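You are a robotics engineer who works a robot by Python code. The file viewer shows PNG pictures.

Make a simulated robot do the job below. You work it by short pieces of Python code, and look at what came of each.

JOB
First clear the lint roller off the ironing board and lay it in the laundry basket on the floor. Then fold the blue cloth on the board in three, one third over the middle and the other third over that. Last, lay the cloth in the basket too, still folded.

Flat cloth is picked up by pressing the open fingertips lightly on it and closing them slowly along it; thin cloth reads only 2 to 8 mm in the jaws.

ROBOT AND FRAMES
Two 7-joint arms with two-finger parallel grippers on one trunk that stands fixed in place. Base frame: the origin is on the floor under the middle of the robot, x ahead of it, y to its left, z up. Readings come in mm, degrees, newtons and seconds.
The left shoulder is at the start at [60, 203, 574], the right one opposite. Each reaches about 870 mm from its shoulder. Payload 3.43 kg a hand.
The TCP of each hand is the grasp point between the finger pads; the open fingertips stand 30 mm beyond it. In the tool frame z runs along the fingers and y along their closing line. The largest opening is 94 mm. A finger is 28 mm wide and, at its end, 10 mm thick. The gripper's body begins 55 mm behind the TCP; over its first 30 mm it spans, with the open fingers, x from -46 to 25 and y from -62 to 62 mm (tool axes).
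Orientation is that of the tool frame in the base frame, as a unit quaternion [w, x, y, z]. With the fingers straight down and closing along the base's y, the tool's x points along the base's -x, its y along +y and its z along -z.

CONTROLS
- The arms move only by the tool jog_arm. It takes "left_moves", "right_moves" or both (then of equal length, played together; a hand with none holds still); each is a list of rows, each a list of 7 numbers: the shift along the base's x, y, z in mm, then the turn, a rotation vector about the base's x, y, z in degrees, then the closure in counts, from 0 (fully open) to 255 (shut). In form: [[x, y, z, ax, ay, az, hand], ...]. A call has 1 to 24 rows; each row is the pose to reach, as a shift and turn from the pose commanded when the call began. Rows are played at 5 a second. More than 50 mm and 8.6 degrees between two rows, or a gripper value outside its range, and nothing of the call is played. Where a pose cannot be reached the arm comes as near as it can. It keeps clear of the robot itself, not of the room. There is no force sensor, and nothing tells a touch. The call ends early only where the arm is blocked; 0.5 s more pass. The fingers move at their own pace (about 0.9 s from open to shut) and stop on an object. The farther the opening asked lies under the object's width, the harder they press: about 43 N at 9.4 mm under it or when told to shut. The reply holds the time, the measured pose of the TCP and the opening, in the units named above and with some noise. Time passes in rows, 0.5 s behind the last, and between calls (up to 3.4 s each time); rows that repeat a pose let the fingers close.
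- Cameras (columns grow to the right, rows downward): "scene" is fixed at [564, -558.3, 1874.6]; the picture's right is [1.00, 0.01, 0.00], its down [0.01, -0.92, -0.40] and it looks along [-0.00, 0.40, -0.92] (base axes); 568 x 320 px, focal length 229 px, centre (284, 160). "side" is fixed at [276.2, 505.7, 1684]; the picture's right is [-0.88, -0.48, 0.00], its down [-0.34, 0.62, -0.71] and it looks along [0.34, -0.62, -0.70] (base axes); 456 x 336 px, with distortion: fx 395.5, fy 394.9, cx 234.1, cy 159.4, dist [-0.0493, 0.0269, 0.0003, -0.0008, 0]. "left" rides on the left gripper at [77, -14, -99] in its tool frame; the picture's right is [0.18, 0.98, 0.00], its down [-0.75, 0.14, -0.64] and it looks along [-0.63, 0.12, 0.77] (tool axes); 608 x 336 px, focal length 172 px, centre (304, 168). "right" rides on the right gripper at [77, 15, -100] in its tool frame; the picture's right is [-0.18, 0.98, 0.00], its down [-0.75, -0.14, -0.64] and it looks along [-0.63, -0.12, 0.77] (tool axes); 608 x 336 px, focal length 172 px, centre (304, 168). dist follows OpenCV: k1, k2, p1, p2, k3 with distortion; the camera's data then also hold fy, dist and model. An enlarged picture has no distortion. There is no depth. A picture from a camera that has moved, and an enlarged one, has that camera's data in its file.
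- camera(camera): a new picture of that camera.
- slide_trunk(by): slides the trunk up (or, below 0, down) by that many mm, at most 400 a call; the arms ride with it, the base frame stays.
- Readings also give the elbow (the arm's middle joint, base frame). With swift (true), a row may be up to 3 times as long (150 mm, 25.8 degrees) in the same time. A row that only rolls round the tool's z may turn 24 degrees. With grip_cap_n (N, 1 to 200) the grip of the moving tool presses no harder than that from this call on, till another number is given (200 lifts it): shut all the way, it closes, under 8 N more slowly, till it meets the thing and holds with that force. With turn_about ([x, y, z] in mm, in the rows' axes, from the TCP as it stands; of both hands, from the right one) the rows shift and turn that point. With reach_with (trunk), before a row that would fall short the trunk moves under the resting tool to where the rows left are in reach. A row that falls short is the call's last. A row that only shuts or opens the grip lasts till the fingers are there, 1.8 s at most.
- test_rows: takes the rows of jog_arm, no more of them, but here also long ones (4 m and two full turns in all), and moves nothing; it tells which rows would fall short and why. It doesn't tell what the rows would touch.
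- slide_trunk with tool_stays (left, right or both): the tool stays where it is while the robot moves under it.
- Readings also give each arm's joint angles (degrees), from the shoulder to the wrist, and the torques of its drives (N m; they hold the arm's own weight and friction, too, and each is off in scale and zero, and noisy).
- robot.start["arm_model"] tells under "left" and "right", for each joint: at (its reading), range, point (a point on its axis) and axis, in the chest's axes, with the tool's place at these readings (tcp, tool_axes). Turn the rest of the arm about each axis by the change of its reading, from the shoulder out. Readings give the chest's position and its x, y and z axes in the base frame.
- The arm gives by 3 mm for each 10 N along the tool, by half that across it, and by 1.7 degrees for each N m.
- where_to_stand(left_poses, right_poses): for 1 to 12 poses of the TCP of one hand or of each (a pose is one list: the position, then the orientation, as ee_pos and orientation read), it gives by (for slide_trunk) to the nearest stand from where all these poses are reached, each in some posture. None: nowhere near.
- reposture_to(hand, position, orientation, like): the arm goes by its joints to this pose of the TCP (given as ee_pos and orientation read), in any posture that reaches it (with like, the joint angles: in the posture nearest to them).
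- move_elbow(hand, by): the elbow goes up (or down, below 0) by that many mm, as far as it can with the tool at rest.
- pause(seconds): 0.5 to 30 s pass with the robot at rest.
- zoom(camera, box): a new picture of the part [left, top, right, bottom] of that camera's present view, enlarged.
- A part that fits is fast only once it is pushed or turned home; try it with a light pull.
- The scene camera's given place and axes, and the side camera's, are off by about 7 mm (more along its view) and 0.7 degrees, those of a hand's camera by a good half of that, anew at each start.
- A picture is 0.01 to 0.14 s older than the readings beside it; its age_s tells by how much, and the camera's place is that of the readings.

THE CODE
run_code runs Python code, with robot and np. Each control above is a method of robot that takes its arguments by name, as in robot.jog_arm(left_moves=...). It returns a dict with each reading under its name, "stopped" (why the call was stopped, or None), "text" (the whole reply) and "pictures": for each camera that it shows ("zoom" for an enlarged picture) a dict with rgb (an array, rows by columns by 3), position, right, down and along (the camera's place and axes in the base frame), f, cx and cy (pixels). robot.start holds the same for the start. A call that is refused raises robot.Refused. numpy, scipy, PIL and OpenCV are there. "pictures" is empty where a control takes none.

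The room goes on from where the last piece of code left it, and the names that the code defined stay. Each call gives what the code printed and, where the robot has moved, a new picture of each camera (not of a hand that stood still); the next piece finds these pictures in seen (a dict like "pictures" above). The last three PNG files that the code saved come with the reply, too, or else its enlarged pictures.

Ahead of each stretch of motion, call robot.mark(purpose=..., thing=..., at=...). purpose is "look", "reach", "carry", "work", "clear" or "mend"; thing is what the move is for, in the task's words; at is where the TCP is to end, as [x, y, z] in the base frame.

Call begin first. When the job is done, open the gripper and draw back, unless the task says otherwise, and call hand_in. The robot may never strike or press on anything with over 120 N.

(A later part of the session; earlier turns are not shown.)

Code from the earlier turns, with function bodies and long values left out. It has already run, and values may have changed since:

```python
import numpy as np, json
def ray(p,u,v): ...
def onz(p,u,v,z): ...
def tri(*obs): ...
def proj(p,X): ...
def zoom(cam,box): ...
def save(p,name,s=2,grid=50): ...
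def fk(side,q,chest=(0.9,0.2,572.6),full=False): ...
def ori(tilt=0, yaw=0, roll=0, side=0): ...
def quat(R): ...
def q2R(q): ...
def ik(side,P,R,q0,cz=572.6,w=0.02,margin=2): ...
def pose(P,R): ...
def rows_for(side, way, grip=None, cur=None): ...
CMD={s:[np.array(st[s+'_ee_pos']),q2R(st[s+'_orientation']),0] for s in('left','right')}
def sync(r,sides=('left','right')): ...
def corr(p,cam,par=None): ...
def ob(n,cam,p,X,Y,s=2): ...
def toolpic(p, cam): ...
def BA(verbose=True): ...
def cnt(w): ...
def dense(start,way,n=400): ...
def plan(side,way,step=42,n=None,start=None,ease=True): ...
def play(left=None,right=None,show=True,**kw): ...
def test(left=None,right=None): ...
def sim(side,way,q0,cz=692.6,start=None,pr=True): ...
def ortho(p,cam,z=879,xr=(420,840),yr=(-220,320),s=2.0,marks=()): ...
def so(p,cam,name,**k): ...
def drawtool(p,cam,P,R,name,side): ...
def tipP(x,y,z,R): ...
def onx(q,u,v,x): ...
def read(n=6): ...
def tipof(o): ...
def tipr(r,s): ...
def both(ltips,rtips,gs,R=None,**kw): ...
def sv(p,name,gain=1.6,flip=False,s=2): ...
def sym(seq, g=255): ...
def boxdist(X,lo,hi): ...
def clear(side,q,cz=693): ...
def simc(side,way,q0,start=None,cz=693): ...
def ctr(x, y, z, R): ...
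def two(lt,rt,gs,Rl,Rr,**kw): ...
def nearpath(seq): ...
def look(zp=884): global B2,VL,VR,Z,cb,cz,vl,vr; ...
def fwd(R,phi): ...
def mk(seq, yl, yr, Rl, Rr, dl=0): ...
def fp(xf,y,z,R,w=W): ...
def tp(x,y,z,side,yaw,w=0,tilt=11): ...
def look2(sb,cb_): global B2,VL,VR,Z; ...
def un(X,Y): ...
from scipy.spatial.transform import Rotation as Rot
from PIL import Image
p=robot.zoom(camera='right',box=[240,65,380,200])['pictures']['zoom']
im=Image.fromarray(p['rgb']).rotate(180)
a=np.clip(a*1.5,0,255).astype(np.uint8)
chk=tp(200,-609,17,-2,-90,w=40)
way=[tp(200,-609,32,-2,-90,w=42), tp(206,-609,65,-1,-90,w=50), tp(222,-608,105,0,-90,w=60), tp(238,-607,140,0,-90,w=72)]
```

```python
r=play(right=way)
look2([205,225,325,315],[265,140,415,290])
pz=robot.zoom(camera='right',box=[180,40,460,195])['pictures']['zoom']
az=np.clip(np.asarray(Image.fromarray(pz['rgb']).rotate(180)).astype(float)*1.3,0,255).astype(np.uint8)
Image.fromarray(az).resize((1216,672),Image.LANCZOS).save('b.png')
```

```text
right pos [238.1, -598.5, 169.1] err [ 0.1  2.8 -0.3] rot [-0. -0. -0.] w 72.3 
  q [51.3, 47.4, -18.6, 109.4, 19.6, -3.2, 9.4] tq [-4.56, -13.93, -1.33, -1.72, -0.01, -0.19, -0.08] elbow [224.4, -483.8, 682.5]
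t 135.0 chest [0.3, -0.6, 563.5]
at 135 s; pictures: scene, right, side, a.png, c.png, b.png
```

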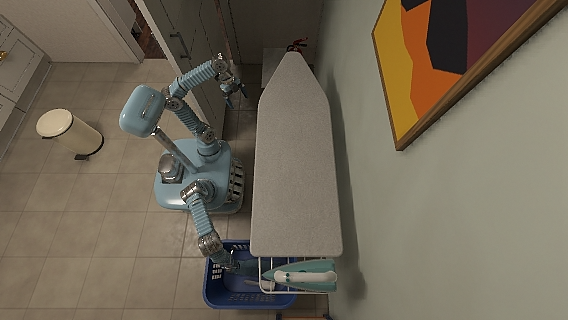

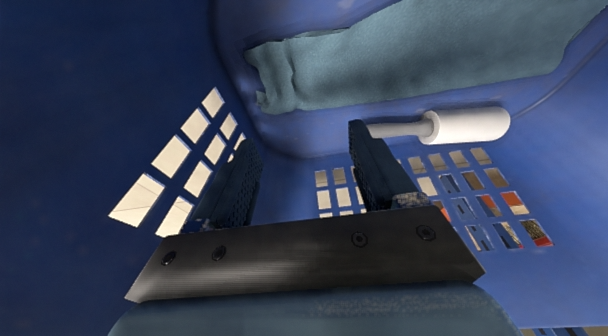

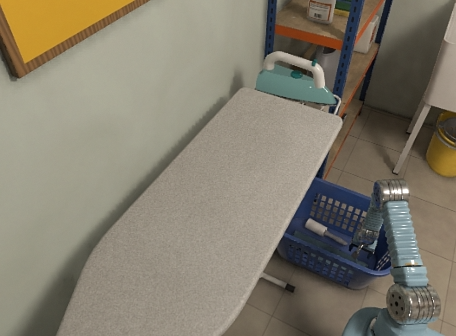

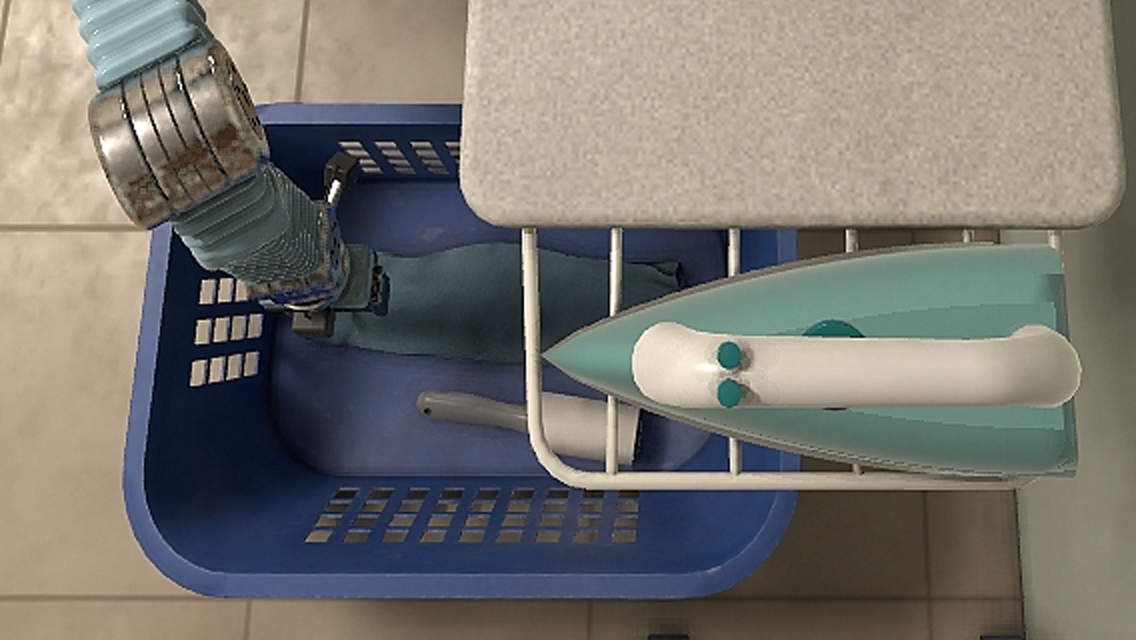

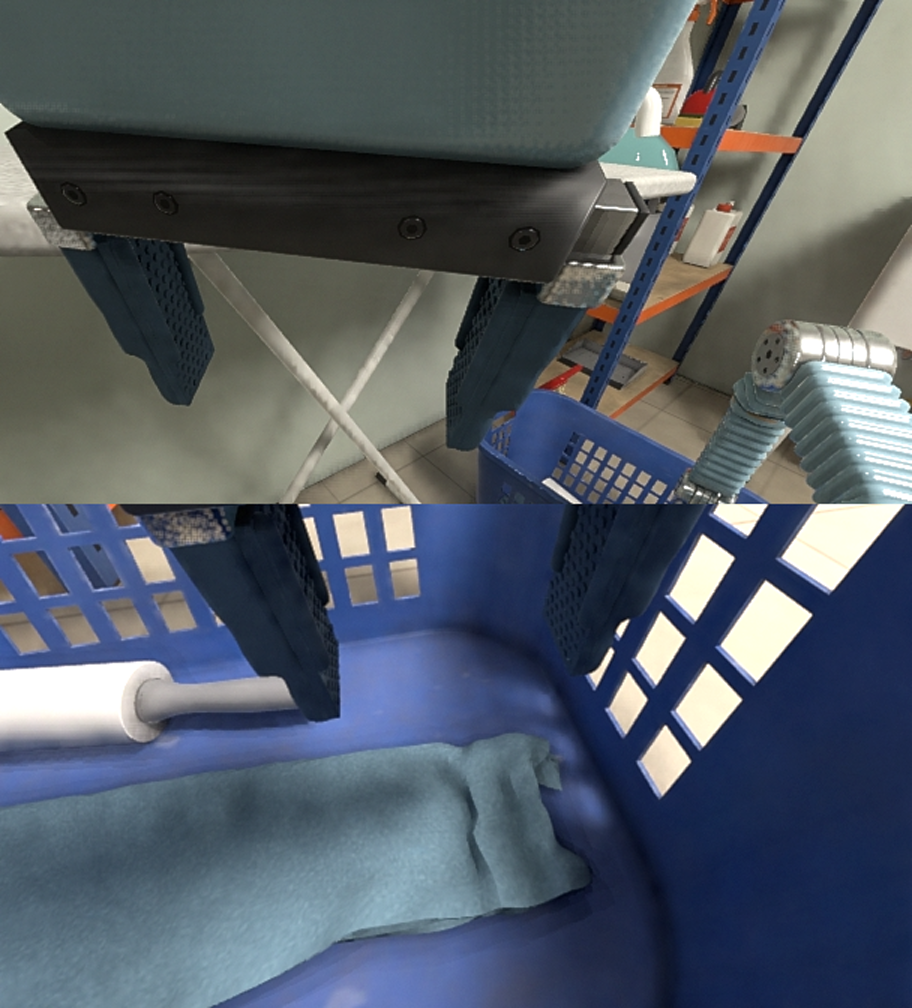

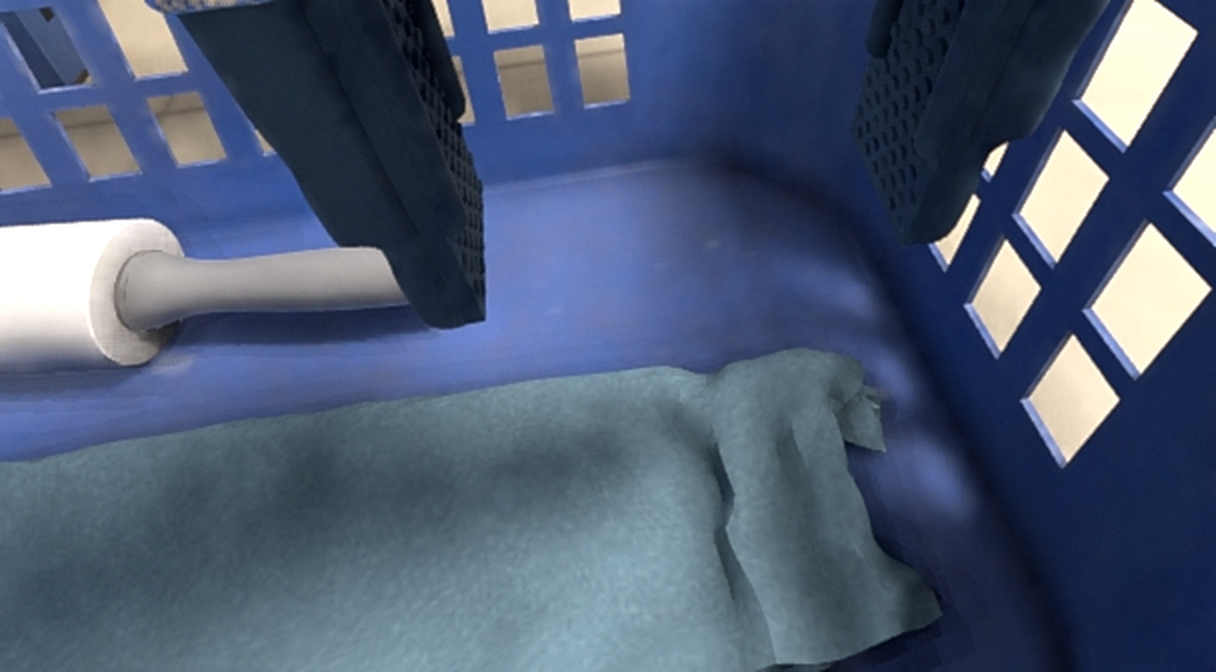

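```python
way=plan('right',[tp(262,-603,300,0,-90,w=94), tp(265,-590,450,0,-90,w=94)],step=42)
print(np.round(rows_for('right',way),1))
t=robot.test_rows(right_moves=rows_for('right',way))['text']; print(t[:300])
if 'every row is in reach' in t:
    r=play(right=way)
    look2([205,225,325,315],[265,140,415,290])
```

```text
[[  4.5   0.1  20.8  -0.   -0.    0.   51.9]
 [ 12.1   0.7  59.5  -0.   -0.    0.   37.4]
 [ 18.4   1.8  98.2  -0.   -0.    0.   23. ]
 [ 22.7   3.1 136.9  -0.   -0.    0.    8.6]
 [ 24.5   4.7 175.8  -0.   -0.    0.    0. ]
 [ 25.7   7.3 214.7  -0.   -0.    0.    0. ]
 [ 26.5  10.8 253.7  -0.   -0.    0.    0. ]
 [ 27.   15.  292.8  -0.   -0.    0.    0. ]
 [ 27.   17.  310.    0.    0.    0.    0. ]]
every row is in reach
right pos [265.8, -581.7, 479.4] err [ 0.8  2.6 -0. ] rot [-0.2 -0.2  0. ] w 94.1 
  q [-24.0, 12.9, -86.5, 115.9, -3.8, 35.8, 33.1] tq [-3.06, -1.03, -0.61, -4.65, -0.05, -0.12, -0.06] elbow [149.8, -319.7, 877.2]
t 137.1 chest [0.2, -0.3, 563.6]
at 137 s; pictures: scene, right, side, a.png, b.png, c.png
```

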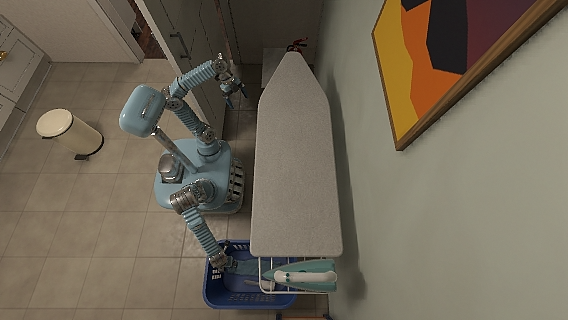

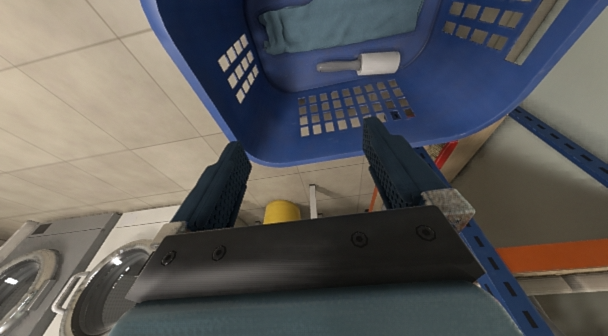

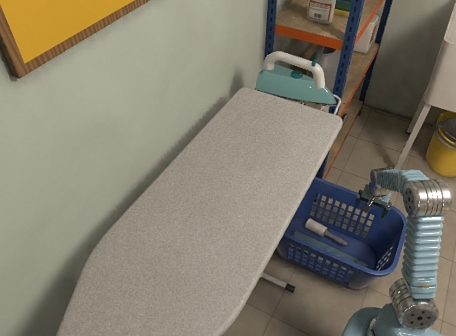

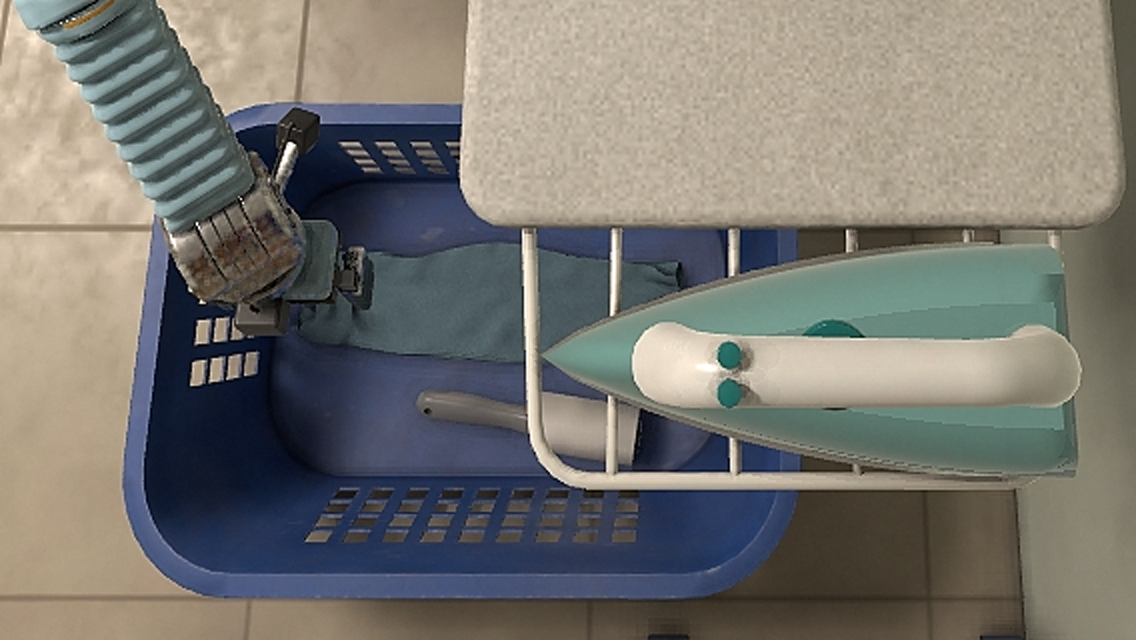

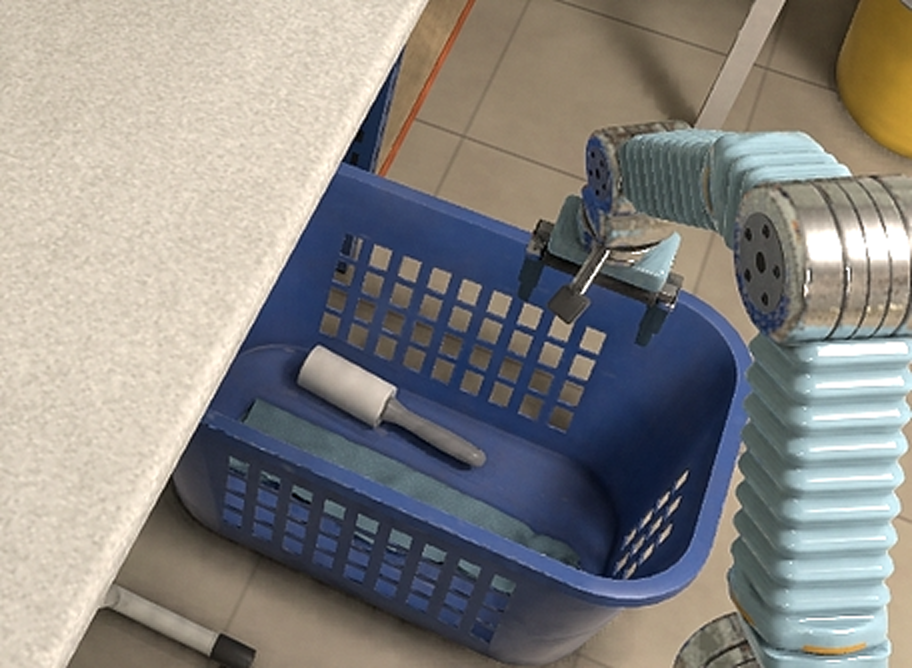

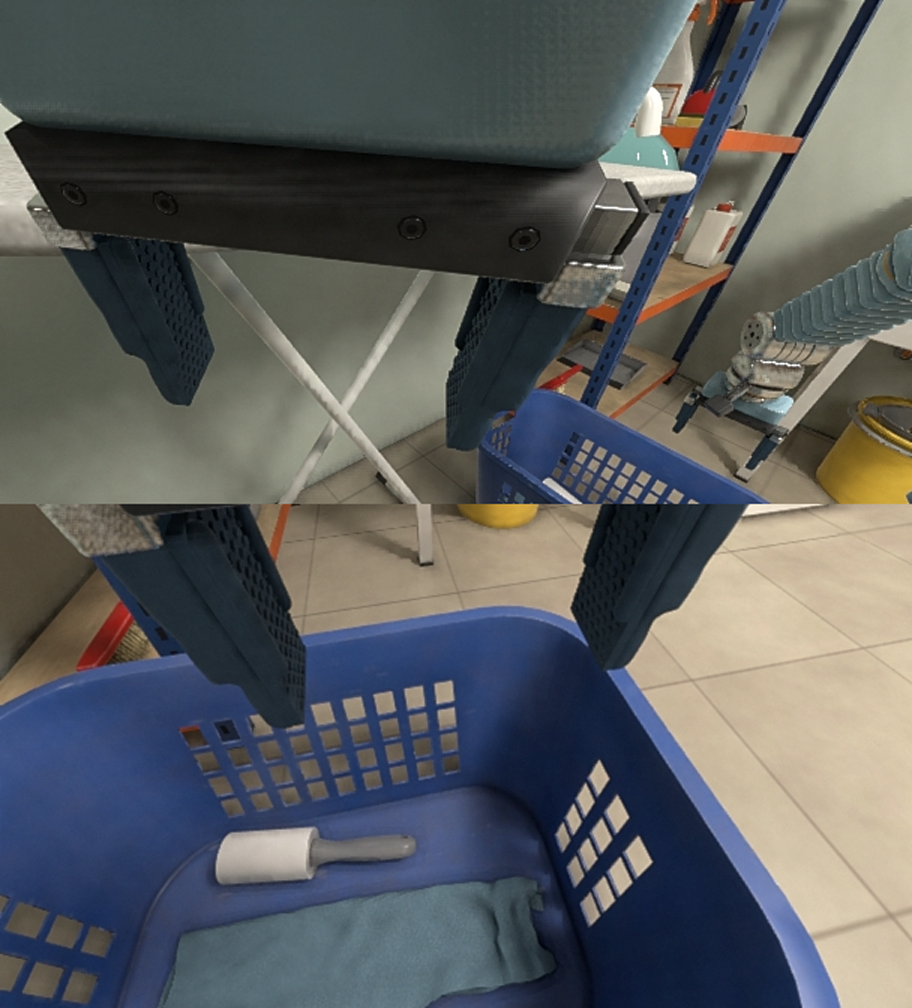

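Request:
hand_in()

```text
Handed in.
```

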